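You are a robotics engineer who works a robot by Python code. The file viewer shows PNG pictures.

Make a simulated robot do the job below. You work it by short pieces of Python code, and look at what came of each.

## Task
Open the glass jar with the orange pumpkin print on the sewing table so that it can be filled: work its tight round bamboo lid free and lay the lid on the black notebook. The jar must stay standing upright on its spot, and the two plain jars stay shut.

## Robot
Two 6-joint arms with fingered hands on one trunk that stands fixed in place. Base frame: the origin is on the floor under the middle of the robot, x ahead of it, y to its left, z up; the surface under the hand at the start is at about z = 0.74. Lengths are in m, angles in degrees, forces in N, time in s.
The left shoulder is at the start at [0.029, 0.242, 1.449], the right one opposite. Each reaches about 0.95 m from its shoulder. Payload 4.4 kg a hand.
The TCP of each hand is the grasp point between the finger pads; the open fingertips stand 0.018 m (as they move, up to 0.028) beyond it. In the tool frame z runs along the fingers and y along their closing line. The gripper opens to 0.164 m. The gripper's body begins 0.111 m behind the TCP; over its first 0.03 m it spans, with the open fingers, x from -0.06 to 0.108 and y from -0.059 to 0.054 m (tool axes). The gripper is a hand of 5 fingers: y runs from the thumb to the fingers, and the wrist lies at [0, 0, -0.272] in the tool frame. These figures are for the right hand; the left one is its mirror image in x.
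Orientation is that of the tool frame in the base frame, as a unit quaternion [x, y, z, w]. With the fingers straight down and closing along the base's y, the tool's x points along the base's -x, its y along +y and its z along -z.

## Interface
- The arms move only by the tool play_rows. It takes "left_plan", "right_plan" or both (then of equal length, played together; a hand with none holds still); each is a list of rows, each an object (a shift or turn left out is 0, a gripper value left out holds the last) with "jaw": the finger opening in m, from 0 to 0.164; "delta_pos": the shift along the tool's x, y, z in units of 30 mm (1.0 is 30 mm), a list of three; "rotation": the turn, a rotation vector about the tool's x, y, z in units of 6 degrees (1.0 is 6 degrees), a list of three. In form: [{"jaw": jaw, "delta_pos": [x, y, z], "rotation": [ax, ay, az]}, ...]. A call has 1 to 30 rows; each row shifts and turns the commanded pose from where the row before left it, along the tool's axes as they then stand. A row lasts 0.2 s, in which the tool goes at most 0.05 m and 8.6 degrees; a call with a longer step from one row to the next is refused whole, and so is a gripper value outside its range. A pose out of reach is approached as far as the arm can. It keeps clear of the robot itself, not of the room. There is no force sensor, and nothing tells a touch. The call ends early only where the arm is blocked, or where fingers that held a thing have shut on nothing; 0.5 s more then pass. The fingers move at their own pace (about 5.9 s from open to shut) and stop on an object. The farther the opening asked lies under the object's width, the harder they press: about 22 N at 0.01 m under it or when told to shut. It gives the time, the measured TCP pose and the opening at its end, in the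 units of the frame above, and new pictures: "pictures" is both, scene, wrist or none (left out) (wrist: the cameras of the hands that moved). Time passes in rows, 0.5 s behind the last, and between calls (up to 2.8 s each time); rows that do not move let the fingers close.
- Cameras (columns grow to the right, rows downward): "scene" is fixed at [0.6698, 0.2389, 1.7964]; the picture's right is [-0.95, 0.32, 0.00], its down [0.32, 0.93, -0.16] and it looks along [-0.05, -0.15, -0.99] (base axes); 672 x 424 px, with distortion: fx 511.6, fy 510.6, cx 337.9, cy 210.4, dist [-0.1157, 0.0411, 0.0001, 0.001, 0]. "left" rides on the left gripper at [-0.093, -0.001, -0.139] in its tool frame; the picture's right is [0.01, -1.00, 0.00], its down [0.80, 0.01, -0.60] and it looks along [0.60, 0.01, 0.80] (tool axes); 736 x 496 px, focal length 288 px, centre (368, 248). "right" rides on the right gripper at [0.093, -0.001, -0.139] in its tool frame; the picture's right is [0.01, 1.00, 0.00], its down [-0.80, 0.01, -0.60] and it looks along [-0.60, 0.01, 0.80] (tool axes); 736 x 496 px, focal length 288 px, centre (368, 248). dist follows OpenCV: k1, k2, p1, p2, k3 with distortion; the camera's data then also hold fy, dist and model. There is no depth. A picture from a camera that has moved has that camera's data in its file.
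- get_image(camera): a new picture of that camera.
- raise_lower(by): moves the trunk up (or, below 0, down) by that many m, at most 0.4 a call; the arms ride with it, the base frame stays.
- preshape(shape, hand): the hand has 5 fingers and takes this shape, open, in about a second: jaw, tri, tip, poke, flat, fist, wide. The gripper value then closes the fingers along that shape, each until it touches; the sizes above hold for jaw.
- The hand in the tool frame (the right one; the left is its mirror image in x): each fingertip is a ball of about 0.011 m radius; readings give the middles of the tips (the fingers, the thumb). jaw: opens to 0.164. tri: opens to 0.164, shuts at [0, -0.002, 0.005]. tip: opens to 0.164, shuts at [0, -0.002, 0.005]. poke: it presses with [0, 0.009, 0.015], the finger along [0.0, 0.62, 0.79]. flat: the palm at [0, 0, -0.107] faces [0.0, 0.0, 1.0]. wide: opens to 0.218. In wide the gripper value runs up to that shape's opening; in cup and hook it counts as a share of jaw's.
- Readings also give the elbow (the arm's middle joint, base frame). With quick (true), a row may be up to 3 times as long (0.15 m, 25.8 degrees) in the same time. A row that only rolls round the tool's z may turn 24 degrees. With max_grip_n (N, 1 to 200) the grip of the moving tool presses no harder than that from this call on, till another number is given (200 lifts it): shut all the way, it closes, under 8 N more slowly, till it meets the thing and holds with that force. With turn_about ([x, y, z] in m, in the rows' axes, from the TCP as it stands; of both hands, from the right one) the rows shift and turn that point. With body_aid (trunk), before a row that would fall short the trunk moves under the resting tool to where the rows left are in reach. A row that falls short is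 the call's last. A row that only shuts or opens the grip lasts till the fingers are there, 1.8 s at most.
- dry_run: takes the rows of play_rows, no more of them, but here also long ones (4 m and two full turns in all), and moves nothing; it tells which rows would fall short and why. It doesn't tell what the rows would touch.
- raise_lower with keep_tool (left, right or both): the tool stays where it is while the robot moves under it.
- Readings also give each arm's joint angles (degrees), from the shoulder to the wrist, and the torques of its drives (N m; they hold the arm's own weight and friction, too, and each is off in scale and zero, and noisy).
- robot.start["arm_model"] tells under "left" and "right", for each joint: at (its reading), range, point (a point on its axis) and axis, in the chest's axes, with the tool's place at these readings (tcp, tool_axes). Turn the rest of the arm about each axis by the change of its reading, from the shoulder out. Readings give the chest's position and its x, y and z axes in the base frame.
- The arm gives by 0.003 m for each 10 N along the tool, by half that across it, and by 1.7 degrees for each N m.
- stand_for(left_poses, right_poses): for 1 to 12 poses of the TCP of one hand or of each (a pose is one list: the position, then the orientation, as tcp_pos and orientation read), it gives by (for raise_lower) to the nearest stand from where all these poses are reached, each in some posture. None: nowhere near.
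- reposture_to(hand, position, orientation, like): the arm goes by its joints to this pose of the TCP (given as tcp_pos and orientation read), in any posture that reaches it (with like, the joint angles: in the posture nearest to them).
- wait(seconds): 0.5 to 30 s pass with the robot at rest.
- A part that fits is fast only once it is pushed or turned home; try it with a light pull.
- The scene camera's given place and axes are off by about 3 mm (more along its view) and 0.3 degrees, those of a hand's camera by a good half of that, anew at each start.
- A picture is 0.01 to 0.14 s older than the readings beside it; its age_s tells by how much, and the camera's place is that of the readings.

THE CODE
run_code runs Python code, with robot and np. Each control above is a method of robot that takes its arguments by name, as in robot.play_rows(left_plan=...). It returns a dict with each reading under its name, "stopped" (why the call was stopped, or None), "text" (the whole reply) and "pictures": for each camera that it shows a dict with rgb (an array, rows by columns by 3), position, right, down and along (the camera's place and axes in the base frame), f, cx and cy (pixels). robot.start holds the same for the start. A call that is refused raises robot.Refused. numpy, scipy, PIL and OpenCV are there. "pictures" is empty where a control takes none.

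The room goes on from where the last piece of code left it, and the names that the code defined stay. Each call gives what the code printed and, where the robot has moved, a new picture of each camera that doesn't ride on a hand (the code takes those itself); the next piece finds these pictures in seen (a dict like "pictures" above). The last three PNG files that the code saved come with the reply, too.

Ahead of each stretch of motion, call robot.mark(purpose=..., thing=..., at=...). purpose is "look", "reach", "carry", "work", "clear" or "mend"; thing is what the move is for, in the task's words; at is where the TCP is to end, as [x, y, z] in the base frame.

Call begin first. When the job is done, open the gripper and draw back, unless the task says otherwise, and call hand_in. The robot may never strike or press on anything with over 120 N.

Request:
begin()

```text
The code runs in /workdir/runs/start0.
time_s: 0.0
left_tcp_pos: [0.4961, 0.4609, 1.093]
left_orientation: [0.001, 1.0, -0.001, -0.001]
left_gripper_width: 0.1641
left_shape: jaw
left_fingertips: [[-0.0429, 0.0932, 0.0061], [-0.0139, 0.0927, 0.0057], [0.0151, 0.0928, 0.0056], [0.0425, 0.0933, 0.0062], [0.0002, -0.0973, 0.0027]]
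left_joint angles: [24.5, 47.3, 0.0, 93.4, 49.9, -115.3, 100.4]
left_joint torques: [17.5, 14.37, -0.6, 6.2, -0.21, -0.16, 0.06]
left_elbow: [0.1814, 0.4902, 1.2469]
right_tcp_pos: [0.6699, -0.1021, 1.0719]
right_orientation: [0.001, 1.0, 0.0, -0.002]
right_gripper_width: 0.1639
right_shape: jaw
right_fingertips: [[0.0426, 0.0934, 0.0079], [0.0134, 0.0932, 0.0068], [-0.0136, 0.0929, 0.0068], [-0.0435, 0.0929, 0.0067], [-0.0007, -0.0965, 0.004]]
right_joint angles: [59.9, 1.6, 0.0, 49.0, 9.3, -105.2, -73.8]
right_joint torques: [27.21, 3.36, -0.34, 10.96, -0.12, 0.63, -0.18]
right_elbow: [0.3521, -0.1924, 1.2913]
trunk travel left (down, up): [-0.698, 0.043]
chest position: [0.0106, 0.0054, 1.445]
chest axes: [[1.0, -0.0002, -0.0076], [0.0002, 1.0, -0.0028], [0.0076, 0.0028, 1.0]]
at 0 s; pictures: scene
```

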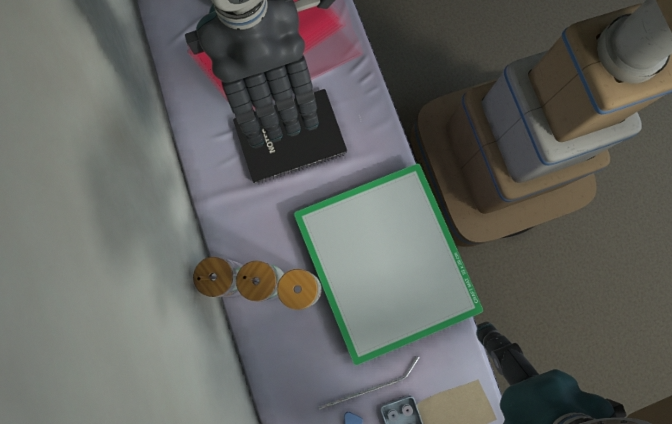

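```python
from PIL import Image
import cv2, json
print(robot.start.keys())
print(robot.start['arm_model'])
P={}
for c in ['scene','left','right']:
    r=robot.get_image(camera=c)
    p=r['pictures'][c]; P[c]=p
    print(c,{k:v for k,v in p.items() if k!='rgb'})
    im=Image.fromarray(p['rgb']); im=im.resize((im.width*2,im.height*2),Image.LANCZOS); im.save(c+'.png')
```

```text
dict_keys(['stopped', 'text', 'time_s', 'left_tcp_pos', 'left_orientation', 'left_gripper_width', 'left_shape', 'left_fingertips', 'left_joint angles', 'left_joint torques', 'left_elbow', 'right_tcp_pos', 'right_orientation', 'right_gripper_width', 'right_shape', 'right_fingertips', 'right_joint angles', 'right_joint torques', 'right_elbow', 'trunk travel left (down, up)', 'chest position', 'chest axes', 'pictures', 'arm_model'])
{'left': {'at': [24.53, 47.35, 0.0, 93.41, 49.95, -115.31, 100.38], 'range': [[-66.0, 170.0], [-23.0, 147.0], [0.0, 0.0], [2.0, 144.0], [-164.0, 164.0], [-115.0, 115.0], [-172.0, 172.0]], 'point': [[0.0096, 0.1663, 0.0016], [0.0184, 0.2377, 0.0037], [0.057, 0.3135, -0.0598], [0.1748, 0.4864, -0.1954], [0.28, 0.4908, -0.1674], [0.4761, 0.454, -0.0703], [0.4768, 0.4542, -0.1253]], 'axis': [[0.0021, -0.9545, -0.2982], [0.9069, -0.1238, 0.4027], [0.0, 0.0, 0.0], [0.2135, -0.689, -0.6926], [-0.8837, 0.1661, -0.4376], [-0.1815, -0.9834, -0.0068], [-0.0124, -0.0046, 0.9999]], 'slides': [False, False, False, False, False, False, False], 'tcp': [0.4795, 0.4552, -0.3422], 'tool_axes': [[-0.9999, 0.0014, -0.0124], [0.0014, 1.0, 0.0047], [0.0124, 0.0046, -0.9999]]}, 'right': {'at': [59.94, 1.57, 0.0, 48.96, 9.27, -105.22, -73.78], 'range': [[-66.0, 170.0], [-23.0, 147.0], [0.0, 0.0], [2.0, 144.0], [-164.0, 164.0], [-115.0, 115.0], [-172.0, 172.0]], 'point': [[0.0096, -0.1745, 0.0007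], [0.028, -0.2434, 0.0107], [0.1168, -0.2311, -0.0459], [0.3393, -0.1945, -0.1525], [0.4452, -0.169, -0.1529], [0.6501, -0.1097, -0.0916], [0.6509, -0.1094, -0.1466]], 'axis': [[-0.0021, -0.9562, 0.2928], [-0.495, -0.2534, -0.8311], [0.0, 0.0, 0.0], [0.2319, -0.9604, 0.1548], [0.9232, 0.2674, 0.2762], [0.2782, -0.9605, -0.0001], [0.0136, 0.0041, -0.9999]], 'slides': [False, False, False, False, False, False, False], 'tcp': [0.6538, -0.1085, -0.3635], 'tool_axes': [[-0.9999, 0.0011, -0.0136], [0.001, 1.0, 0.0041], [0.0136, 0.0041, -0.9999]]}}
scene {'position': array([0.6698, 0.2389, 1.7964]), 'right': array([-0.9471,  0.321 ,  0.    ]), 'down': array([ 0.3167,  0.9345, -0.1624]), 'along': array([-0.0521, -0.1538, -0.9867]), 'f': 511.6, 'cx': 337.9, 'cy': 210.4, 'fy': 510.6, 'dist': array([-1.157e-01,  4.110e-02,  1.000e-04,  1.000e-03,  0.000e+00]), 'model': 'radial', 'age_s': 0.106}
left {'position': array([0.5897, 0.4595, 1.2323]), 'right': array([-0.0142, -0.9999,  0.0013]), 'down': array([-0.7983,  0.0122,  0.6021]), 'along': array([-0.6021,  0.0075, -0.7984]), 'f': 287.9, 'cx': 368.0, 'cy': 248.0, 'age_s': 0.045}
right {'position': array([ 0.5764, -0.1033,  1.2094]), 'right': array([-1.080e-02,  9.999e-01,  2.000e-04]), 'down': array([0.801 , 0.0084, 0.5986]), 'along': array([ 0.5985,  0.0067, -0.8011]), 'f': 287.9, 'cx': 368.0, 'cy': 248.0, 'age_s': 0.026}
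at 0 s; pictures: scene.png, left.png, right.png
```

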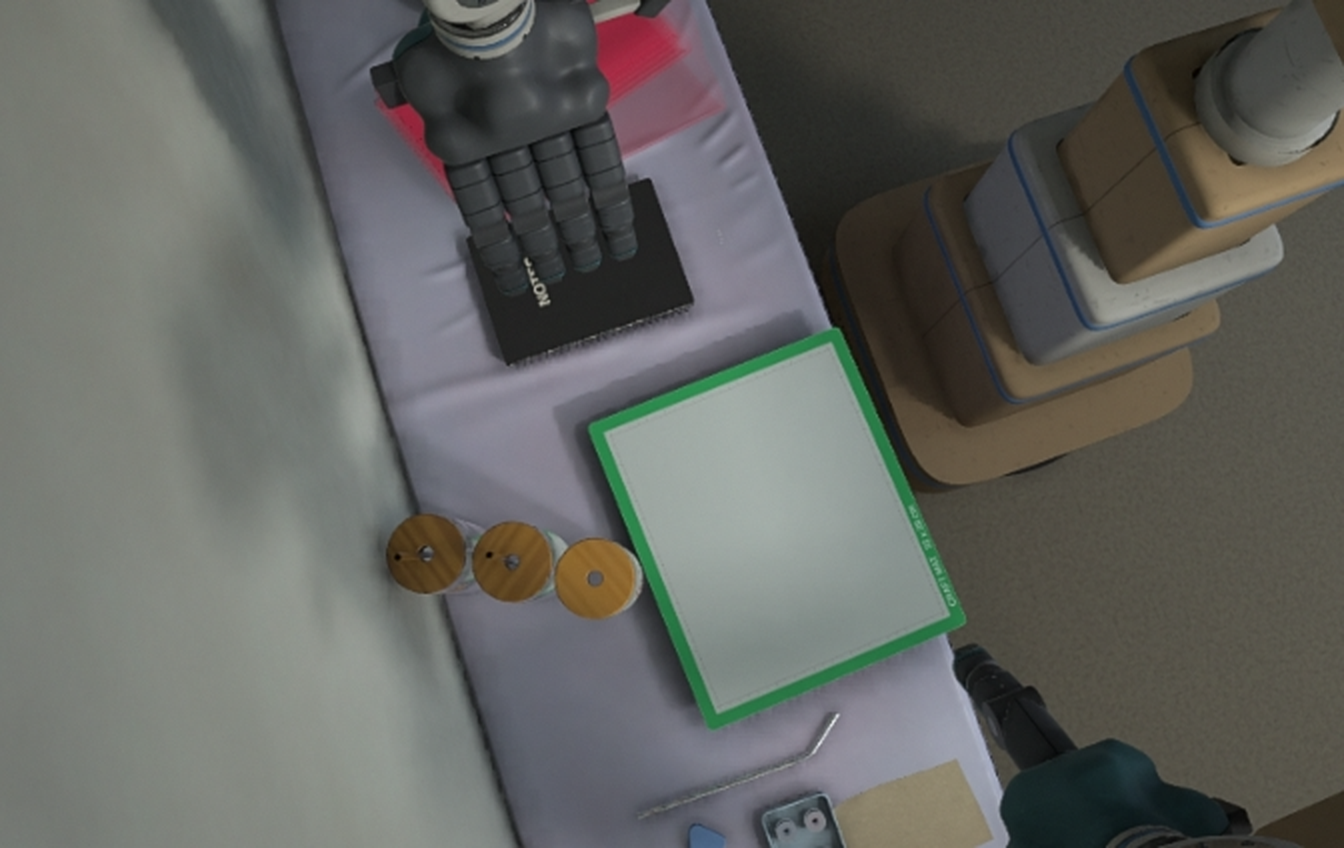

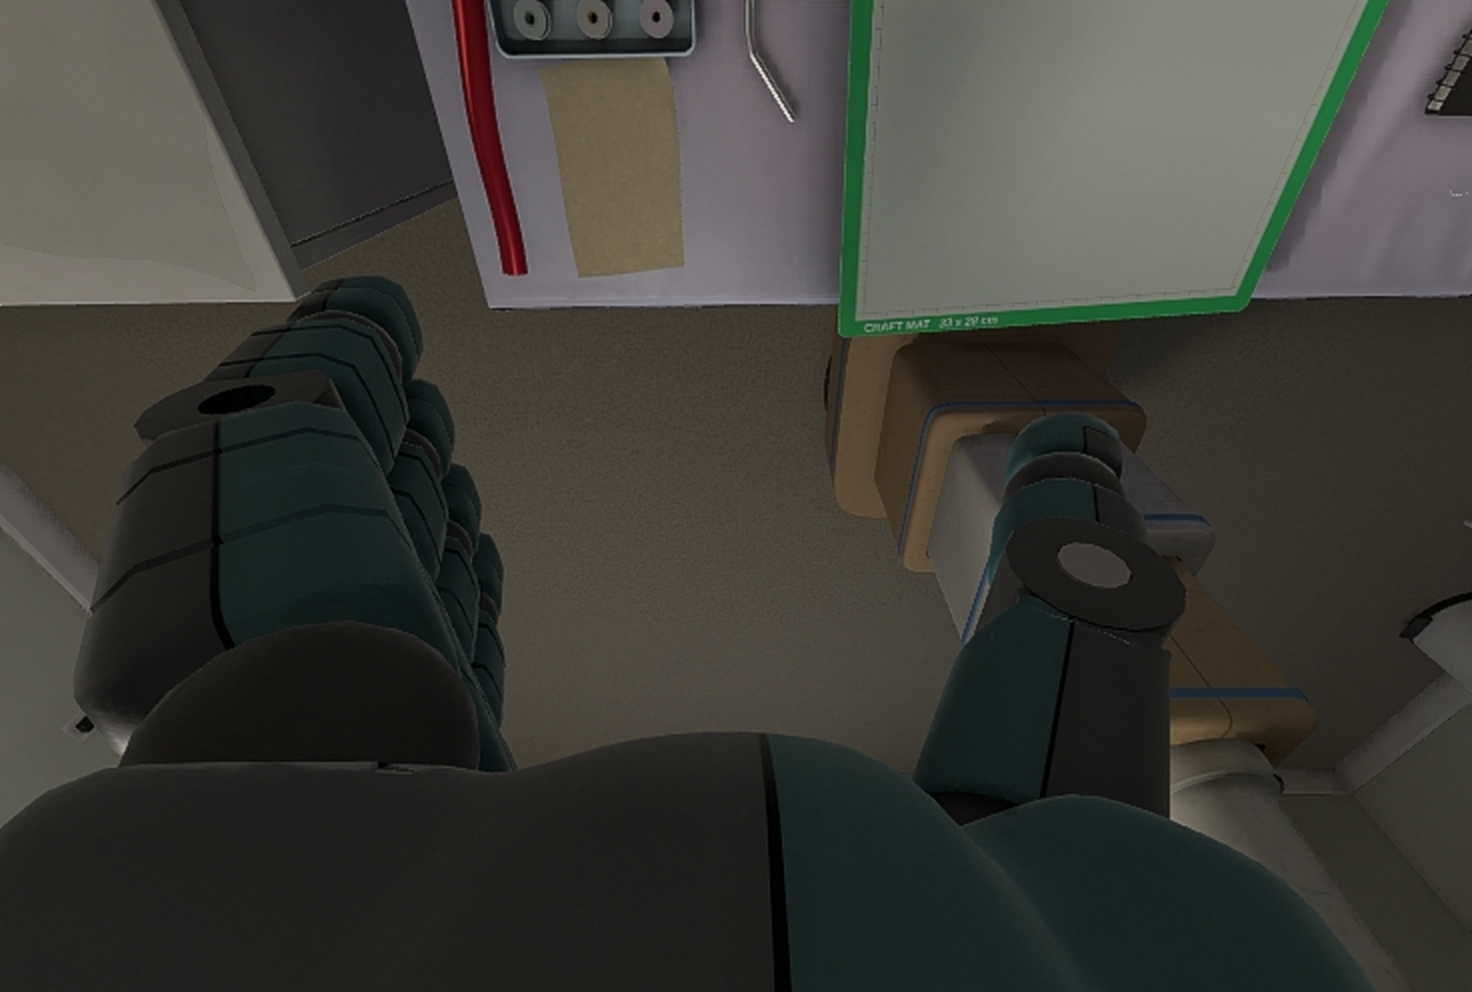

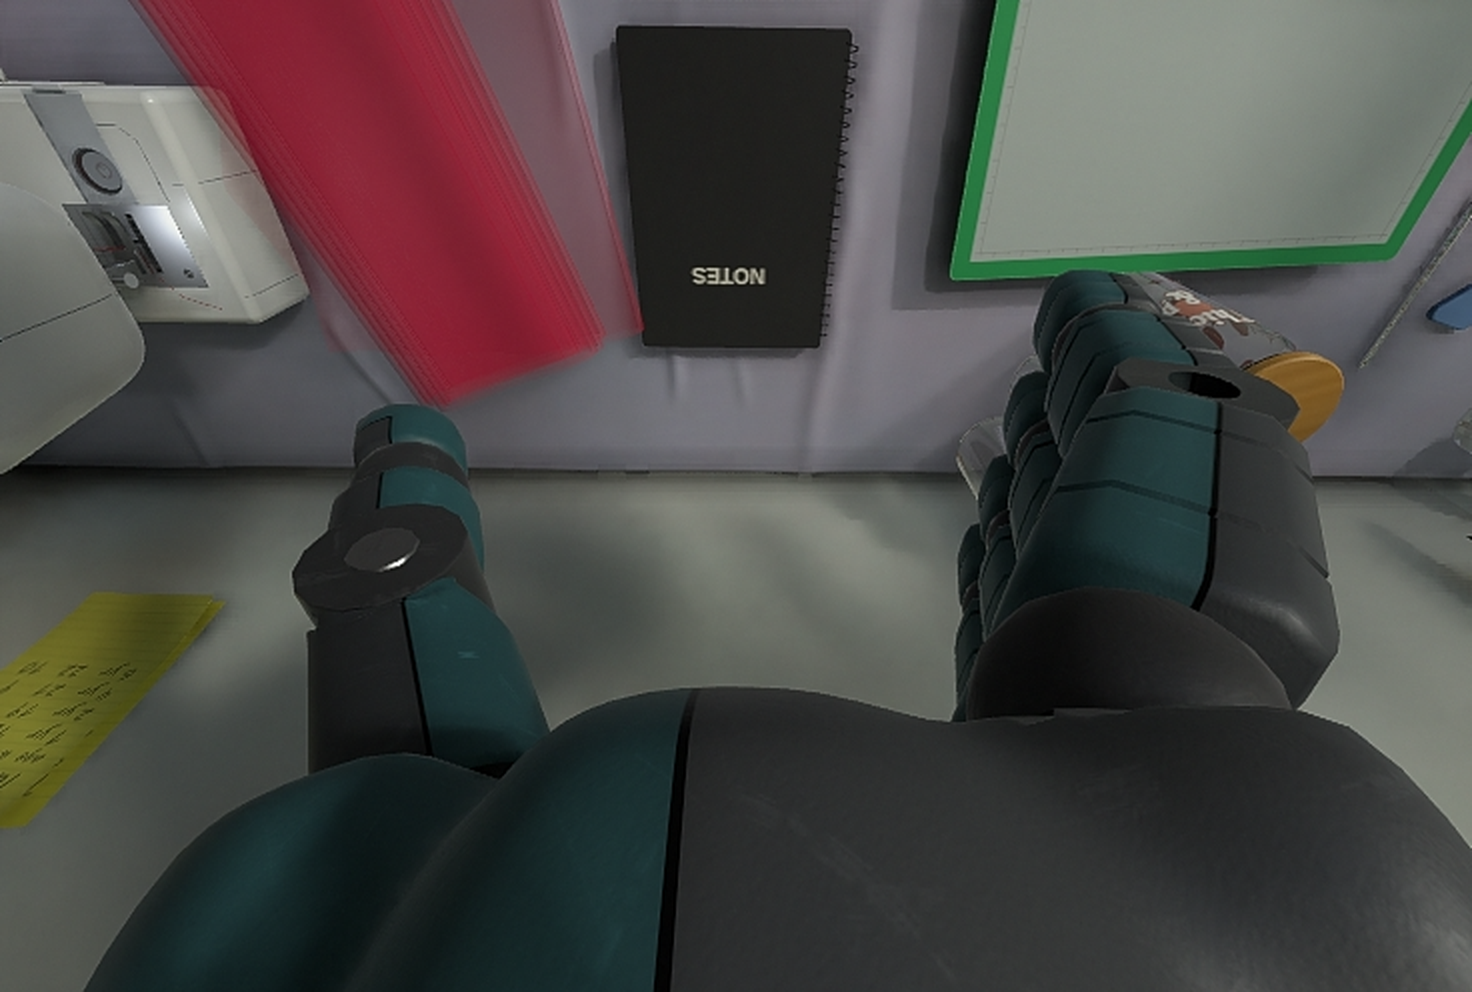

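```python
def crop(p,box,s,name):
    im=Image.fromarray(p['rgb']).crop(box); im=im.resize((im.width*s,im.height*s),Image.BICUBIC); im.save(name)
def ray(p,u,v):
    if 'dist' in p:
        K=np.array([[p['f'],0,p['cx']],[0,p.get('fy',p['f']),p['cy']],[0,0,1]])
        x,y=cv2.undistortPoints(np.array([[[u,v]]],float),K,np.array(p['dist']))[0,0]
    else: x,y=(u-p['cx'])/p['f'],(v-p['cy'])/p['f']
    d=x*p['right']+y*p['down']+p['along']; return d/np.linalg.norm(d)
def onz(p,u,v,z):
    d=ray(p,u,v); return p['position']+d*(z-p['position'][2])/d[2]
def proj(p,X):
    X=np.atleast_2d(X)-p['position']; c=np.stack([X@p['right'],X@p['down'],X@p['along']],1)
    K=np.array([[p['f'],0,p['cx']],[0,p.get('fy',p['f']),p['cy']],[0,0,1]])
    return cv2.projectPoints(c,np.zeros(3),np.zeros(3),K,np.array(p.get('dist',np.zeros(5))))[0][:,0]
def tri(obs):
    A=np.zeros((3,3));b=np.zeros(3)
    for p,u,v in obs:
        d=ray(p,u,v);M=np.eye(3)-np.outer(d,d);A+=M;b+=M@p['position']
    X=np.linalg.solve(A,b)
    return X,[np.linalg.norm(np.cross(X-p['position'],ray(p,u,v))) for p,u,v in obs]
np.set_printoptions(precision=4,suppress=True)
crop(P['scene'],(180,230,340,330),8,'a.png')
crop(P['right'],(460,100,700,260),6,'b.png')
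S=P['scene'];R_=P['right'];L_=P['left']
print('nb corner',tri([(S,253,182),(R_,410,173.5)]))
print('nb corner',tri([(S,346.5,151),(R_,425.5,15)]))
print('mat corner',tri([(S,294,212.5),(R_,475,140)]))
print('mat corner',tri([(S,355.5,364.5),(R_,697,129)]))
print('mat corner',tri([(S,483.5,311.5),(L_,419.5,168.5)]))
print('mat corner',tri([(S,419,163.5),(L_,624,155)]))
for z in [0.84,0.87,0.9]:
    print(z,onz(S,297.5,289.5,z),onz(S,256,281,z),onz(S,213,277,z))
```

```text
nb corner (array([ 0.761 , -0.0342,  0.7616]), [np.float64(0.0024251801298533714), np.float64(0.0024251801298533276)])
nb corner (array([ 0.5584, -0.0347,  0.7675]), [np.float64(0.00015984364675228064), np.float64(0.00015984364675231176)])
mat corner (array([0.7011, 0.0554, 0.7752]), [np.float64(0.0002940717361962026), np.float64(0.0002940717361963134)])
mat corner (array([0.6826, 0.3799, 0.7677]), [np.float64(0.0012995736361952038), np.float64(0.0012995736361949943)])
mat corner (array([0.3975, 0.3702, 0.7441]), [np.float64(0.0023688409026959467), np.float64(0.0023688409026957737)])
mat corner (array([0.421 , 0.0376, 0.7598]), [np.float64(0.0013187421109374722), np.float64(0.0013187421109375158)])
0.84 [0.7381 0.2068 0.84  ] [0.8067 0.1673 0.84  ] [0.8814 0.1346 0.84  ]
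0.87 [0.7359 0.2078 0.87  ] [0.8024 0.1695 0.87  ] [0.8748 0.1379 0.87  ]
0.9 [0.7338 0.2088 0.9   ] [0.7981 0.1718 0.9   ] [0.8681 0.1412 0.9   ]
at 0 s; pictures: a.png, b.png
```

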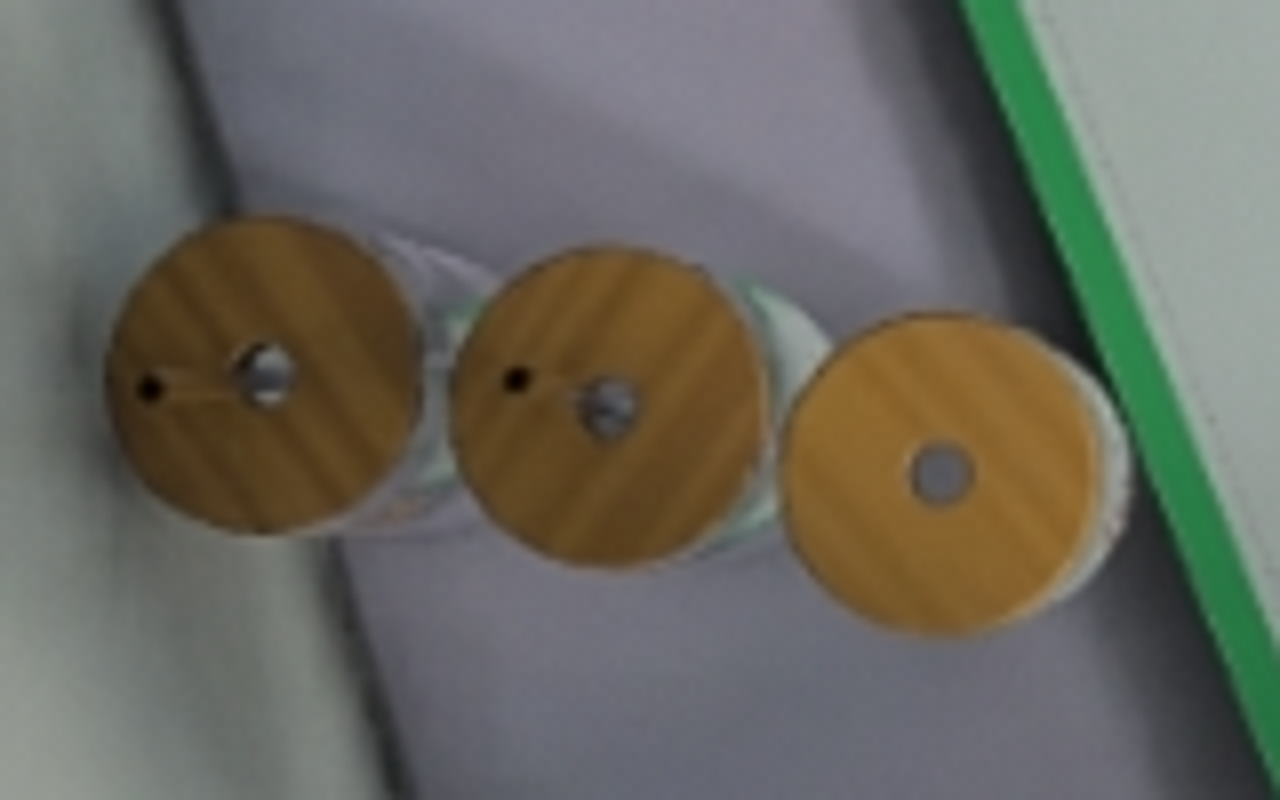

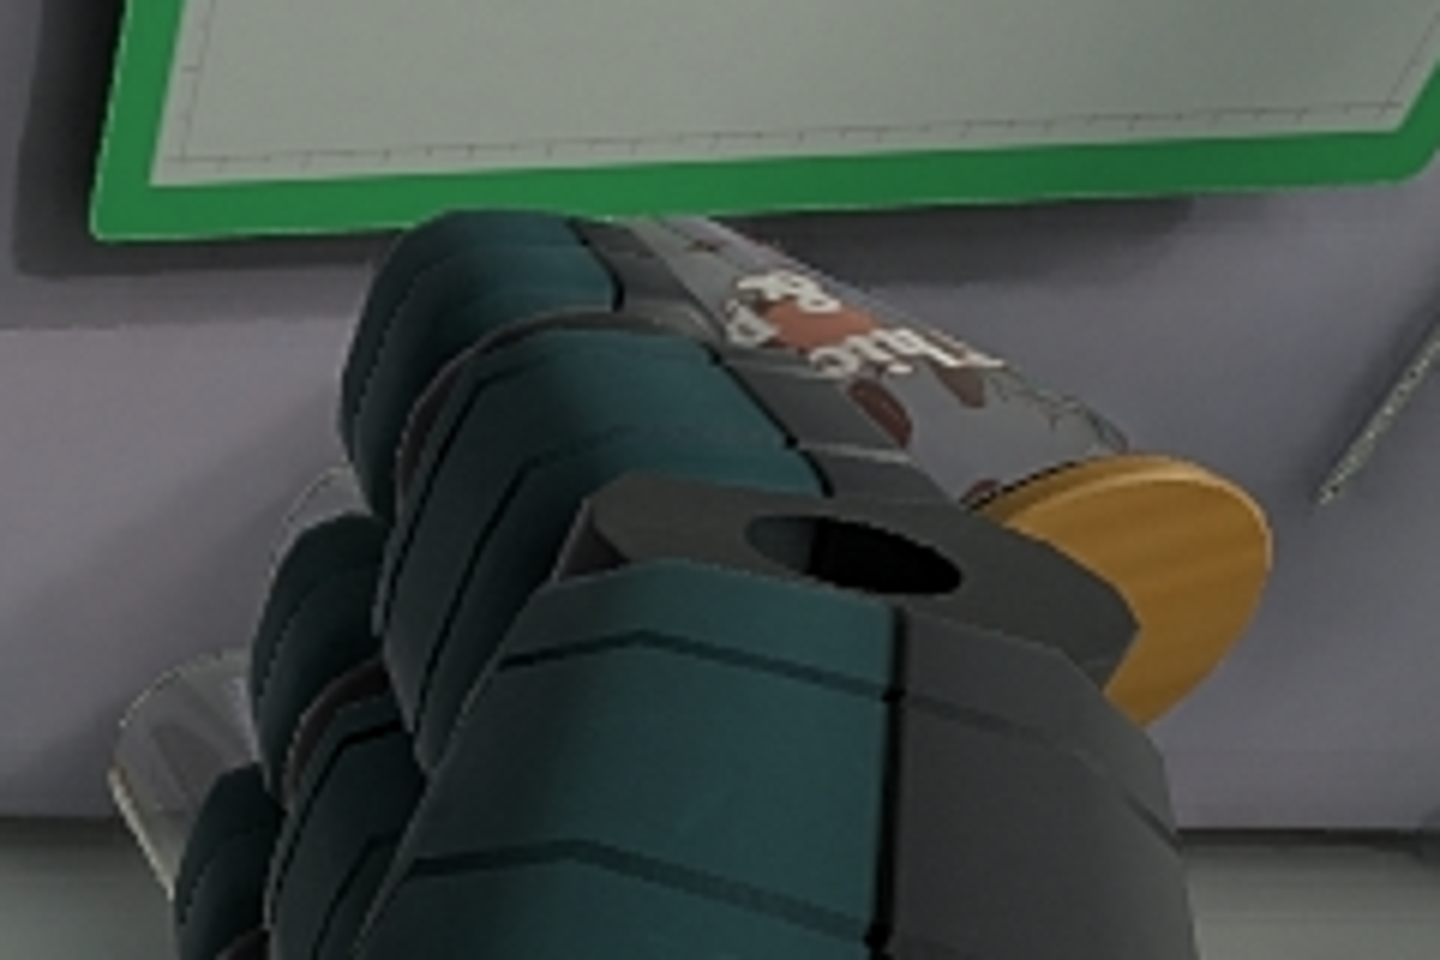

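```python
from scipy.spatial.transform import Rotation as Rot, Slerp
from scipy.optimize import least_squares
# lid rim points
sp=[(180+x/8-.5,230+y/8-.5) for x,y in [(783,470),(940,315),(1098,475),(940,637),(828,360),(828,588),(1052,588),(1052,362)]]
rp=[(460+x/6-.5,100+y/6-.5) for x,y in [(1010,530),(1090,488),(1170,470),(1230,485),(1268,545),(1250,615),(1200,680),(1145,725)]]
def res(q):
    o=[]
    for p,pts in [(S,sp),(R_,rp)]:
        for u,v in pts:
            X=onz(p,u,v,q[2]);o.append(np.hypot(X[0]-q[0],X[1]-q[1])-q[3])
    return o
f=least_squares(res,[.734,.209,.9,.035]);print(f.x,np.abs(f.fun).max())
def ori(az,tilt,hand,flip=False):
    # z points along azimuth az, tilt below the horizontal; camera side up
    a,t=np.radians([az,tilt]);z=np.array([np.cos(a)*np.cos(t),np.sin(a)*np.cos(t),-np.sin(t)])
    up=np.array([np.cos(a)*np.sin(t),np.sin(a)*np.sin(t),np.cos(t)])
    x=up if hand=='right' else -up
    if flip:x=-x
    return Rot.from_matrix(np.stack([x,np.cross(z,x),z],1))
def pose(p,R): return [float(v) for v in list(p)+list(R.as_quat())]
r=robot.stand_for(left_poses=[pose([.734,.209,.81],ori(-30,20,'left'))]);print(r)
for hand in ['right','left']:
  for flip in [False,True]:
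    print(hand,flip)
    for tilt in [0,15,30,45,60,75,90]:
        row=[]
        for az in [-30,-15,0,15,30]:
            r=robot.stand_for(**{hand+'_poses':[pose([.734,.209,.895],ori(az,tilt,hand,flip))]})
            row.append(r.get('by'))
        print(tilt,row)
```

```text
[0.7332 0.208  0.9146 0.0337] 0.0018266561960167127
{'stopped': None, 'text': 'by: -0.3', 'by': -0.3, 'pictures': {}}
right False
0 [None, None, None, None, None]
15 [None, None, None, None, None]
30 [None, None, None, None, None]
45 [None, None, None, None, None]
60 [None, None, None, None, None]
75 [None, None, None, None, None]
90 [None, None, None, None, None]
right True
0 [None, None, None, None, None]
15 [None, None, None, None, None]
30 [None, None, None, None, None]
45 [None, None, None, None, None]
60 [None, None, None, None, None]
75 [None, None, None, None, None]
90 [None, None, None, None, None]
left False
0 [-0.3, -0.3, -0.3, -0.5, -0.6]
15 [-0.3, -0.2, -0.2, -0.4, -0.5]
30 [-0.2, -0.2, -0.2, -0.2, -0.3]
45 [-0.3, -0.2, -0.2, -0.2, -0.3]
60 [-0.4, -0.4, -0.4, -0.4, -0.3]
75 [-0.3, -0.3, -0.3, -0.3, -0.3]
90 [None, None, None, None, None]
left True
0 [-0.3, -0.3, -0.3, -0.5, -0.6]
15 [-0.3, -0.2, -0.2, -0.4, -0.5]
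30 [-0.2, -0.2, -0.2, -0.2, -0.3]
45 [-0.3, -0.2, -0.2, -0.2, -0.3]
60 [-0.4, -0.4, -0.4, -0.4, -0.3]
75 [-0.3, -0.3, -0.3, -0.3, -0.3]
90 [None, None, None, None, None]
at 0 s; pictures: scene
```

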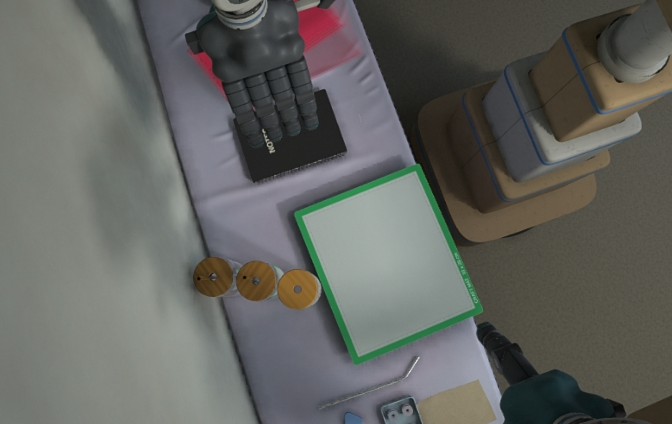

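```python
AM=robot.start['arm_model']
def fk(hand,q,chest_p,chest_R,allpts=False):
    m=AM[hand];Rm=np.eye(3);t=np.zeros(3);pts=[]
    for i in range(7):
        a=np.array(m['axis'][i]);p=np.array(m['point'][i])
        pts.append(Rm@p+t)
        if np.linalg.norm(a)<.5: continue
        Ri=Rot.from_rotvec(a/np.linalg.norm(a)*np.radians(q[i]-m['at'][i])).as_matrix()
        t=t+Rm@(p-Ri@p);Rm=Rm@Ri
    tcp=Rm@np.array(m['tcp'])+t;T=Rm@np.array(m['tool_axes']).T
    if allpts: return [chest_R@p+chest_p for p in pts]
    return chest_R@tcp+chest_p,chest_R@T
CP=np.array(robot.start['chest position']);CR=np.array(robot.start['chest axes']).T
for h in ['left','right']: print(fk(h,robot.start[h+'_joint angles'],CP,CR))
for z in [.905,.82]:
  print('z',z)
  for tilt in [0,15,30,45,60]:
    row=[]
    for az in [30,40,50,60,70,80,90]:
        r=robot.stand_for(right_poses=[pose([.733,.208,z],ori(az,tilt,'right'))])
        row.append(r.get('by'))
    print(tilt,row)
```

```text
(array([0.4875, 0.4594, 1.0974]), array([[-1.    ,  0.001 ,  0.0044],
       [ 0.0009,  1.    ,  0.0017],
       [-0.0044,  0.0018, -1.    ]]))
(array([ 0.6617, -0.1045,  1.0767]), array([[-1.    ,  0.0013,  0.0063],
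       [ 0.0013,  1.    ,  0.0018],
       [-0.0063,  0.0018, -1.    ]]))
z 0.905
0 [None, None, None, -0.5, -0.6, -0.6, -0.6]
15 [None, None, -0.6, -0.6, -0.6, -0.6, -0.6]
30 [None, None, -0.5, -0.5, -0.5, -0.5, None]
45 [None, None, -0.5, -0.4, -0.5, None, None]
60 [None, None, None, None, None, None, None]
z 0.82
0 [None, None, None, -0.6, -0.6, -0.6, -0.6]
15 [None, None, None, -0.6, -0.6, -0.6, -0.6]
30 [None, None, None, -0.6, -0.6, -0.6, None]
45 [None, None, None, -0.6, -0.6, None, None]
60 [None, None, None, None, None, None, None]
at 0 s; pictures: scene
```

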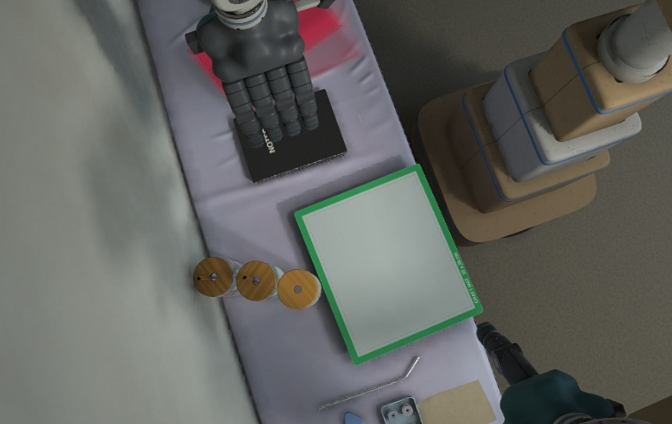

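```python
IDX=[0,1,3,4,5,6]
CP0=CP+np.array([0.004,0.001,0]);CR0=np.eye(3)
def ik(hand,p,R,by,seeds=None,lim=True,cp=None,cr=None):
    cp=CP0+np.array([0,0,by]) if cp is None else cp; cr=CR0 if cr is None else cr
    rg=np.array(AM[hand]['range'])[IDX];Rm=R.as_matrix()
    def f(x):
        q=np.zeros(7);q[IDX]=x
        t,T=fk(hand,q,cp,cr)
        return np.r_[(t-p),0.3*Rot.from_matrix(T@Rm.T).as_rotvec()]
    out=[]
    for s in (seeds or [[50,0,70,0,-40,0],[50,0,70,90,40,-90],[50,0,70,-90,40,90],[50,0,70,90,-40,90],[50,0,70,-90,-40,-90]]):
        r=least_squares(f,np.clip(np.array(s,float),rg[:,0]+.01,rg[:,1]-.01),bounds=(rg[:,0],rg[:,1]) if lim else (-np.inf,np.inf),max_nfev=60)
        out.append((np.linalg.norm(r.fun),r.x))
        if out[-1][0]<1e-4:break
    out.sort(key=lambda a:a[0]);return out[0]
for h in ['left','right']: print(fk(h,robot.start[h+'_joint angles'],CP0,CR0)[0])
np.set_printoptions(precision=3,suppress=True,linewidth=200)
for by in [-.4,-.5,-.6,-.69]:
  for tilt in [0,30]:
    for az in [0,15,30,45,60]:
        e,q=ik('right',np.array([.733,.208,.905]),ori(az,tilt,'right'),by,lim=False)
        print(by,tilt,az,round(e,4),q.round(0))
```

```text
[0.494  0.4615 1.1023]
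[ 0.6685 -0.1024  1.0813]
-0.4 0 0 0.0 [ 46. -39.  55. -96. -37. 158.]
-0.4 0 15 0.0 [ 37. -38.  70. -55. -20. 115.]
-0.4 0 30 0.0 [ 36. -30.  76.   4. -25.  65.]
-0.4 0 45 0.0 [ 41. -20.  74.  39. -34.  44.]
-0.4 0 60 0.0 [ 48. -10.  63.  67. -44.  28.]
-0.4 30 0 0.0 [ 68. -32.  53. -43. -69. 130.]
-0.4 30 15 0.0 [ 59. -30.  67. -28. -65. 107.]
-0.4 30 30 0.0 [ 57. -24.  72.  -7. -66.  89.]
-0.4 30 45 0.0 [ 59. -16.  70.  15. -67.  74.]
-0.4 30 60 0.0 [ 64.  -8.  60.  37. -68.  58.]
-0.5 0 0 0.0 [ 55. -39.  62. -78. -44. 140.]
-0.5 0 15 0.0 [ 47. -37.  76. -44. -34. 106.]
-0.5 0 30 0.0 [ 46. -29.  82.  -4. -37.  78.]
-0.5 0 45 0.0 [ 49. -18.  79.  28. -42.  61.]
-0.5 0 60 0.0 [ 55.  -8.  69.  59. -48.  44.]
-0.5 30 0 0.0 [ 81. -27.  52. -33. -78. 129.]
-0.5 30 15 0.0 [ 73. -25.  66. -21. -76. 110.]
-0.5 30 30 0.0 [ 70. -19.  71.  -2. -75.  94.]
-0.5 30 45 0.0 [ 70. -12.  68.  19. -74.  81.]
-0.5 30 60 0.0 [ 74.  -5.  58.  40. -73.  65.]
-0.6 0 0 0.0 [ 69. -34.  63. -63. -55. 132.]
-0.6 0 15 0.0 [ 61. -32.  77. -38. -47. 108.]
-0.6 0 30 0.0 [ 59. -24.  82.  -6. -48.  88.]
-0.6 0 45 0.0 [ 61. -14.  80.  24. -49.  74.]
-0.6 0 60 0.0 [ 65.  -5.  70.  55. -51.  57.]
-0.6 30 0 0.0 [ 97. -20.  43. -22. -83. 130.]
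-0.6 30 15 0.0 [ 88. -18.  59. -11. -82. 113.]
-0.6 30 30 0.0 [ 84. -13.  64.   6. -80.  99.]
-0.6 30 45 0.0 [ 84.  -6.  62.  25. -78.  86.]
-0.6 30 60 0.0 [ 87.  -0.  50.  46. -75.  68.]
-0.69 0 0 0.0 [ 84. -28.  59. -52. -63. 131.]
-0.69 0 15 0.0 [ 75. -25.  74. -31. -57. 111.]
-0.69 0 30 0.0 [ 72. -18.  79.  -4. -55.  96.]
-0.69 0 45 0.0 [ 72.  -9.  76.  25. -54.  83.]
-0.69 0 60 0.0 [ 76.  -1.  66.  56. -53.  65.]
-0.69 30 0 0.0 [119. -14.  17.  -8. -76. 133.]
-0.69 30 15 0.0 [103. -11.  45.  -1. -82. 116.]
-0.69 30 30 0.0 [ 98.  -7.  52.  14. -81. 102.]
-0.69 30 45 0.0 [ 98.  -1.  49.  32. -77.  87.]
-0.69 30 60 0.0 [103.   4.  32.  52. -74.  66.]
at 0 s; pictures: none, as the robot has not moved
```

```python
ST=robot.start
def cur(h,st=None):
    st=st or ST
    return np.array(st[h+'_tcp_pos']),Rot.from_quat(st[h+'_orientation'])
def rows_from(poses,p0,R0,jaws=None):
    rows=[]
    for i,(p,R) in enumerate(poses):
        r={'delta_pos':[float(v) for v in R0.inv().apply(p-p0)/.03],'rotation':[float(v) for v in np.degrees((R0.inv()*R).as_rotvec())/6]}
        if jaws is not None and jaws[i] is not None: r['jaw']=float(jaws[i])
        rows.append(r);p0,R0=p,R
    return rows
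def line(p0,R0,p1,R1,n):
    s=Slerp([0,1],Rot.concatenate([R0,R1]))
    return [(p0+(np.array(p1)-p0)*t,s(t)) for t in np.arange(1,n+1)/n]
p0,R0=cur('right')
for by,tilt,az in [(-.6,30,0),(-.6,30,15),(-.6,30,30),(-.6,30,45),(-.5,30,30),(-.5,30,45),(0,30,30)]:
    r=robot.dry_run(right_plan=rows_from(line(p0,R0,[.733,.208,.905-by],ori(az,tilt,'right'),20),p0,R0))
    print(by,tilt,az,r['text'])
print(r.keys())
```

```text
-0.6 30 0 right hand would fall short: row 14, 15, 16, 17, 18, 19, 20 (row 14: the arm would meet the robot's body; short by 0.01 m and 4.0 degrees; no clear posture reaches the last pose from here; with body_aid the robot looks for a place from which the rows are in reach)
right fingertips at the last pose, as now bent (base frame): [[0.755, 0.114, 1.541], [0.741, 0.114, 1.516], [0.727, 0.114, 1.491], [0.712, 0.114, 1.466], [0.731, 0.303, 1.505]]
-0.6 30 15 right hand would fall short: row 17, 18, 19, 20 (row 17: the arm would meet the robot's body; short by 0.026 m and 8.0 degrees; no clear posture reaches the last pose from here; it does with the tool turned by [14.0, 4.0, 26.0] degrees about the base axes; with body_aid the robot looks for a place from which the rows are in reach)
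right fingertips at the last pose, as now bent (base frame): [[0.778, 0.124, 1.541], [0.764, 0.12, 1.516], [0.751, 0.116, 1.491], [0.737, 0.113, 1.466], [0.706, 0.3, 1.505]]
-0.6 30 30 right hand would fall short: row 19, 20 (row 19: the arm would meet the robot's body; short by 0.015 m and 4.0 degrees; no clear posture reaches the last pose from here; it does with the tool turned by [6.0, 4.0, 13.0] degrees about the base axes; with body_aid the robot looks for a place from which the rows are in reach)
right fingertips at the last pose, as now bent (base frame): [[0.798, 0.14, 1.541], [0.785, 0.132, 1.516], [0.773, 0.125, 1.491], [0.761, 0.118, 1.466], [0.683, 0.291, 1.504]]
-0.6 30 45 every row is in reach
right fingertips at the last pose, as now bent (base frame): [[0.813, 0.16, 1.541], [0.803, 0.15, 1.516], [0.793, 0.14, 1.492], [0.783, 0.13, 1.467], [0.662, 0.277, 1.505]]
-0.5 30 30 right hand would fall short: row 18, 19, 20 (row 18: the arm would meet the robot's body; short by 0.022 m and 7.0 degrees; no clear posture reaches the last pose from here; it does with the tool turned by [13.0, 8.0, 26.0] degrees about the base axes; with body_aid the robot looks for a place from which the rows are in reach)
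right fingertips at the last pose, as now bent (base frame): [[0.798, 0.14, 1.441], [0.786, 0.132, 1.416], [0.774, 0.125, 1.392], [0.761, 0.118, 1.367], [0.683, 0.291, 1.405]]
-0.5 30 45 right hand would fall short: row 20 (row 20: the arm would meet the robot's body; short by 0.01 m and 3.0 degrees; the last pose is in reach with the trunk moved by -0.05 m; with body_aid the robot looks for a place from which the rows are in reach)
right fingertips at the last pose, as now bent (base frame): [[0.813, 0.16, 1.441], [0.803, 0.15, 1.416], [0.793, 0.14, 1.392], [0.783, 0.129, 1.366], [0.663, 0.276, 1.405]]
0 30 30 right hand would fall short: row 16, 17, 18, 19, 20 (row 16: the arm would meet the robot's body; short by 0.005 m and 2.0 degrees; no clear posture reaches the last pose from here; with body_aid the robot looks for a place from which the rows are in reach)
right fingertips at the last pose, as now bent (base frame): [[0.801, 0.139, 0.941], [0.788, 0.132, 0.916], [0.776, 0.125, 0.892], [0.764, 0.118, 0.867], [0.685, 0.291, 0.905]]
dict_keys(['stopped', 'text', 'right hand would fall short', 'right fingertips at the last pose, as now bent (base frame)', 'pictures'])
at 0 s; pictures: scene
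```

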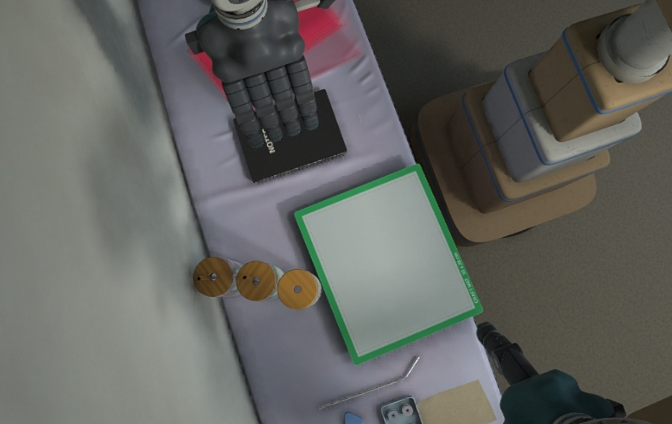

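```python
def dry(hand,way,by,n=8):
    p0,R0=cur(hand);ps=[];p,R=p0,R0
    for (p1,R1) in way:
        p1=np.array(p1)-np.array([0,0,by]);ps+=line(p,R,p1,R1,n);p,R=p1,R1
    r=robot.dry_run(**{hand+'_plan':rows_from(ps,p0,R0)})
    return r['text'].startswith('every row'),r['text']
LID=np.array([.733,.208,.908])
for by in [-.55,-.6,-.65,-.695]:
    for tilt in [20,30,35,40,45,50]:
        best=None
        for az in range(55,-5,-5):
            ok,t=dry('right',[([.68,0,.95],ori(40,tilt,'right')),(LID,ori(az,tilt,'right'))],by)
            if ok: best=az
            elif best is not None: break
        if best is not None:
            e,q=ik('right',LID,ori(best,tilt,'right'),by);qq=np.zeros(7);qq[IDX]=q
            pts=fk('right',qq,CP0+[0,0,by],CR0,True)
            print(by,tilt,best,q.round(0),'elbow',pts[3],'wrist',pts[5],t[30:110])
        else: print(by,tilt,None)
for by in [-.55,-.6,-.65,-.695]:
    for tilt in [20,35,50]:
        for az in [-30,-50,-70]:
            e,q=ik('left',np.array([.733,.208,.83]),ori(az,tilt,'left'),by);qq=np.zeros(7);qq[IDX]=q
            pts=fk('left',qq,CP0+[0,0,by],CR0,True)
            print(by,tilt,az,round(e,3),q.round(0),'elbow',pts[3],pts[4],'wrist',pts[5])
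```

```text
-0.55 20 50 [ 70.  -9.  72.  29. -68.  76.] elbow [ 0.354 -0.113  0.787] wrist [0.569 0.012 1.001] ow 16 (row 16: the arm would meet the robot's body; short by 0.008 m and 0.0 deg
-0.55 30 45 [ 77.  -9.  66.  22. -77.  84.] elbow [ 0.362 -0.099  0.829] wrist [0.566 0.041 1.044] ow 16 (row 16: the arm would meet the robot's body; short by 0.017 m and 0.0 deg
-0.55 35 45 [ 82.  -8.  60.  24. -79.  84.] elbow [ 0.367 -0.097  0.858] wrist [0.575 0.05  1.064] ow 16 (row 16: the arm would meet the robot's body; short by 0.006 m and 0.0 deg
-0.55 40 40 [ 87.  -8.  54.  20. -82.  90.] elbow [ 0.366 -0.084  0.885] wrist [0.573 0.074 1.083] ow 16 (row 16: the arm would meet the robot's body; short by 0.022 m and 0.0 deg
-0.55 45 45 [ 93.  -6.  42.  27. -82.  84.] elbow [ 0.369 -0.087  0.927] wrist [0.597 0.072 1.1  ] ow 16 (row 16: the arm would meet the robot's body; short by 0.005 m and 0.0 deg
-0.55 50 None
-0.6 20 45 [ 75.  -9.  71.  23. -71.  84.] elbow [ 0.361 -0.104  0.769] wrist [0.552 0.027 1.001] ow 16 (row 16: the arm would meet the robot's body; short by 0.013 m and 0.0 deg
-0.6 30 40 [ 84.  -8.  63.  19. -79.  91.] elbow [ 0.367 -0.091  0.818] wrist [0.553 0.057 1.044] ow 16 (row 16: the arm would meet the robot's body; short by 0.016 m and 0.0 deg
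-0.6 35 40 [ 89.  -7.  56.  21. -81.  91.] elbow [ 0.369 -0.089  0.848] wrist [0.562 0.065 1.064] ow 16 (row 16: the arm would meet the robot's body; short by 0.009 m and 0.0 deg
-0.6 40 40 [ 95.  -6.  47.  24. -82.  90.] elbow [ 0.368 -0.086  0.884] wrist [0.573 0.074 1.083] ow 16 (row 16: the arm would meet the robot's body; short by 0.01 m and 0.0 degr
-0.6 45 45 [103.  -3.  32.  32. -81.  83.] elbow [ 0.361 -0.085  0.935] wrist [0.597 0.072 1.1  ] ow 16 (row 16: the arm would meet the robot's body; short by 0.008 m and 0.0 deg
-0.6 50 None
-0.65 20 40 [ 82.  -8.  69.  19. -73.  91.] elbow [ 0.367 -0.095  0.758] wrist [0.537 0.044 1.001] ow 16 (row 16: the arm would meet the robot's body; short by 0.013 m and 0.0 deg
-0.65 30 35 [ 91.  -7.  58.  17. -80.  97.] elbow [ 0.367 -0.083  0.813] wrist [0.54  0.073 1.044] ow 16 (row 16: the arm would meet the robot's body; short by 0.02 m and 1.0 degr
-0.65 35 40 [ 97.  -4.  49.  25. -81.  91.] elbow [ 0.369 -0.091  0.85 ] wrist [0.562 0.065 1.064] ow 16 (row 16: the arm would meet the robot's body; short by 0.003 m and 0.0 deg
-0.65 40 40 [104.  -3.  37.  28. -81.  90.] elbow [ 0.36  -0.085  0.891] wrist [0.573 0.074 1.083] ow 16 (row 16: the arm would meet the robot's body; short by 0.014 m and 0.0 deg
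-0.65 45 None
-0.65 50 None
-0.695 20 35 [ 89.  -7.  65.  15. -75.  97.] elbow [ 0.368 -0.087  0.753] wrist [0.524 0.061 1.001] ow 16 (row 16: the arm would meet the robot's body; short by 0.017 m and 1.0 deg
-0.695 30 35 [ 99.  -4.  51.  20. -79.  97.] elbow [ 0.365 -0.085  0.816] wrist [0.54  0.073 1.044] ow 16 (row 16: the arm would meet the robot's body; short by 0.016 m and 1.0 deg
-0.695 35 40 [105.  -1.  38.  29. -79.  91.] elbow [ 0.359 -0.09   0.858] wrist [0.562 0.065 1.064] ow 16 (row 16: the arm would meet the robot's body; short by 0.009 m and 0.0 deg
-0.695 40 None
-0.695 45 None
-0.695 50 None
-0.55 20 -30 0.0 [ 40.  34. 100.  52. -66.  85.] elbow [0.28  0.412 0.704] [0.37  0.397 0.764] wrist [0.512 0.336 0.923]
-0.55 20 -50 0.0 [ 45.  39.  82.  82. -69.  56.] elbow [0.295 0.43  0.744] [0.395 0.433 0.789] wrist [0.569 0.404 0.923]
-0.55 20 -70 0.0 [ 59.  38.  52.  96. -86.  29.] elbow [0.343 0.402 0.807] [0.446 0.428 0.827] wrist [0.646 0.448 0.923]
-0.55 35 -30 0.0 [ 50.  33.  93.  50. -85.  86.] elbow [0.324 0.389 0.75 ] [0.41  0.376 0.816] wrist [0.54  0.319 0.986]
-0.55 35 -50 0.0 [ 55.  37.  77.  71. -85.  62.] elbow [0.333 0.405 0.784] [0.428 0.407 0.837] wrist [0.59  0.379 0.986]
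-0.55 35 -70 0.0 [ 66.  36.  50.  80. -96.  33.] elbow [0.363 0.382 0.845] [0.466 0.403 0.874] wrist [0.657 0.417 0.986]
-0.55 50 -30 0.0 [  62.   29.   81.   44. -101.   83.] elbow [0.363 0.352 0.801] [0.449 0.341 0.866] wrist [0.582 0.295 1.038]
-0.55 50 -50 0.0 [  66.   32.   67.   58. -100.   61.] elbow [0.367 0.364 0.831] [0.462 0.366 0.885] wrist [0.621 0.342 1.038]
-0.55 50 -70 0.0 [  75.   33.   43.   64. -104.   33.] elbow [0.382 0.346 0.889] [0.485 0.364 0.921] wrist [0.673 0.372 1.038]
-0.6 20 -30 0.0 [ 45.  36. 100.  54. -70.  88.] elbow [0.3   0.417 0.687] [0.384 0.401 0.754] wrist [0.512 0.336 0.923]
-0.6 20 -50 0.0 [ 50.  41.  81.  82. -71.  60.] elbow [0.31  0.432 0.723] [0.406 0.435 0.776] wrist [0.569 0.404 0.923]
-0.6 20 -70 0.0 [ 64.  39.  51.  96. -88.  32.] elbow [0.351 0.401 0.786] [0.453 0.428 0.814] wrist [0.646 0.448 0.923]
-0.6 35 -30 0.0 [ 56.  34.  91.  51. -89.  87.] elbow [0.341 0.39  0.735] [0.422 0.376 0.807] wrist [0.54  0.319 0.986]
-0.6 35 -50 0.0 [ 61.  38.  75.  71. -89.  64.] elbow [0.346 0.403 0.768] [0.438 0.406 0.827] wrist [0.59  0.379 0.986]
-0.6 35 -70 0.0 [ 72.  37.  46.  80. -98.  35.] elbow [0.371 0.377 0.831] [0.472 0.4   0.865] wrist [0.657 0.417 0.986]
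-0.6 50 -30 0.0 [  68.   30.   77.   46. -104.   84.] elbow [0.375 0.348 0.79 ] [0.458 0.339 0.86 ] wrist [0.582 0.295 1.038]
-0.6 50 -50 0.0 [  72.   34.   63.   59. -103.   62.] elbow [0.377 0.358 0.82 ] [0.469 0.362 0.878] wrist [0.621 0.342 1.038]
-0.6 50 -70 0.0 [  83.   33.   37.   62. -106.   33.] elbow [0.386 0.337 0.885] [0.488 0.357 0.918] wrist [0.673 0.372 1.038]
-0.65 20 -30 0.0 [ 51.  38.  98.  55. -73.  90.] elbow [0.318 0.419 0.672] [0.397 0.402 0.745] wrist [0.512 0.336 0.923]
-0.65 20 -50 0.0 [ 56.  42.  79.  82. -74.  63.] elbow [0.325 0.431 0.705] [0.416 0.434 0.765] wrist [0.569 0.404 0.923]
-0.65 20 -70 0.0 [ 69.  40.  48.  95. -90.  35.] elbow [0.36  0.397 0.77 ] [0.46  0.425 0.804] wrist [0.646 0.448 0.923]
-0.65 35 -30 0.0 [ 63.  36.  88.  53. -92.  88.] elbow [0.356 0.386 0.723] [0.432 0.374 0.8  ] wrist [0.54  0.319 0.986]
-0.65 35 -50 0.0 [ 67.  39.  71.  72. -92.  65.] elbow [0.358 0.397 0.755] [0.446 0.402 0.818] wrist [0.59  0.379 0.986]
-0.65 35 -70 0.0 [  80.   38.   40.   79. -100.   35.] elbow [0.376 0.367 0.825] [0.475 0.393 0.86 ] wrist [0.657 0.417 0.986]
-0.65 50 -30 0.0 [  75.   32.   72.   46. -106.   83.] elbow [0.383 0.342 0.782] [0.464 0.335 0.855] wrist [0.582 0.295 1.038]
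-0.65 50 -50 0.0 [  79.   34.   57.   58. -105.   61.] elbow [0.382 0.349 0.813] [0.473 0.356 0.873] wrist [0.621 0.342 1.038]
-0.65 50 -70 0.0 [  93.   34.   23.   59. -106.   28.] elbow [0.381 0.32  0.899] [0.483 0.345 0.927] wrist [0.673 0.372 1.038]
-0.695 20 -30 0.0 [ 57.  40.  95.  57. -77.  91.] elbow [0.334 0.417 0.66 ] [0.408 0.401 0.738] wrist [0.512 0.336 0.923]
-0.695 20 -50 0.0 [ 61.  43.  76.  82. -77.  65.] elbow [0.337 0.426 0.692] [0.425 0.431 0.756] wrist [0.569 0.404 0.923]
-0.695 20 -70 0.0 [ 75.  41.  43.  94. -93.  36.] elbow [0.366 0.39  0.762] [0.465 0.419 0.798] wrist [0.646 0.448 0.923]
-0.695 35 -30 0.0 [ 69.  37.  83.  54. -95.  88.] elbow [0.366 0.38  0.715] [0.439 0.37  0.795] wrist [0.54  0.319 0.986]
-0.695 35 -50 0.0 [ 73.  40.  66.  71. -94.  65.] elbow [0.366 0.389 0.746] [0.452 0.396 0.813] wrist [0.59  0.379 0.986]
-0.695 35 -70 0.0 [  88.   38.   31.   76. -102.   33.] elbow [0.376 0.354 0.829] [0.475 0.384 0.863] wrist [0.657 0.417 0.986]
-0.695 50 -30 0.0 [  81.   32.   66.   46. -108.   82.] elbow [0.387 0.334 0.777] [0.467 0.329 0.852] wrist [0.582 0.295 1.038]
-0.695 50 -50 0.0 [  86.   35.   50.   57. -107.   59.] elbow [0.383 0.338 0.812] [0.474 0.348 0.872] wrist [0.621 0.342 1.038]
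-0.695 50 -70 0.008 [ 103.   35.   10.   55. -104.   25.] elbow [0.366 0.306 0.912] [0.469 0.334 0.933] wrist [0.663 0.371 1.035]
at 0 s; pictures: scene
```

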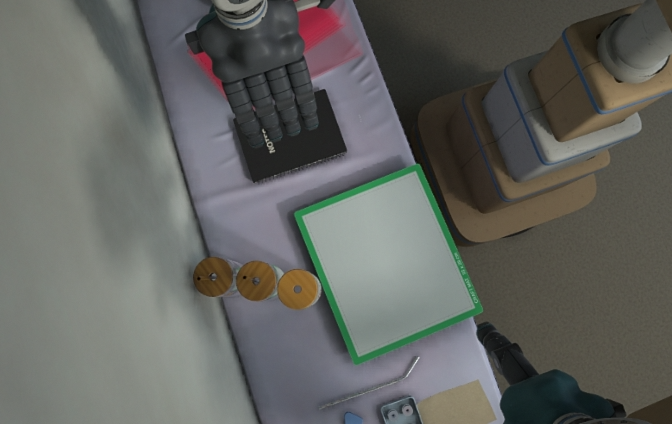

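```python
np.set_printoptions(precision=4,suppress=True,linewidth=200)
robot.mark(purpose='reach',thing='bamboo lid of the pumpkin jar',at=[0.715,0.192,0.915])
ST=robot.preshape(shape='tip',hand='right');print(ST['text'])
def snap(cs,s=2):
    out={}
    for c in cs:
        p=robot.get_image(camera=c)['pictures'][c];out[c]=p
        im=Image.fromarray(p['rgb']);im.resize((im.width*s,im.height*s),Image.LANCZOS).save(c+'.png')
    return out
P1=snap(['right'])
```

```text
time_s: 0.9
left_tcp_pos: [0.496, 0.4604, 1.0928]
left_orientation: [0.001, 1.0, -0.001, -0.001]
left_gripper_width: 0.1641
left_shape: jaw
left_fingertips: [[-0.0429, 0.0932, 0.0061], [-0.0139, 0.0927, 0.0057], [0.0151, 0.0928, 0.0056], [0.0425, 0.0933, 0.0062], [0.0002, -0.0973, 0.0027]]
left_joint angles: [24.6, 47.2, 0.0, 93.3, 49.9, -115.4, 100.3]
left_joint torques: [17.52, 13.71, -0.64, 6.36, -0.19, -0.09, -0.09]
left_elbow: [0.1817, 0.4869, 1.2464]
right_tcp_pos: [0.6697, -0.1024, 1.072]
right_orientation: [0.001, 1.0, -0.001, -0.002]
right_gripper_width: 0.1639
right_shape: tip
right_fingertips: [[0.0426, 0.0934, 0.0079], [0.0134, 0.0932, 0.0068], [-0.0136, 0.0929, 0.0068], [-0.0435, 0.0929, 0.0067], [-0.0007, -0.0965, 0.004]]
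right_joint angles: [60.0, 1.6, 0.0, 48.9, 9.2, -105.3, -73.8]
right_joint torques: [26.92, 3.46, -0.54, 10.64, -0.13, 0.64, -0.2]
right_elbow: [0.3521, -0.1924, 1.2913]
trunk travel left (down, up): [-0.698, 0.043]
chest position: [0.0106, 0.0053, 1.445]
chest axes: [[1.0, 0.0, -0.0076], [0.0, 1.0, -0.0027], [0.0076, 0.0027, 1.0]]
at 1 s; pictures: scene, right.png
```

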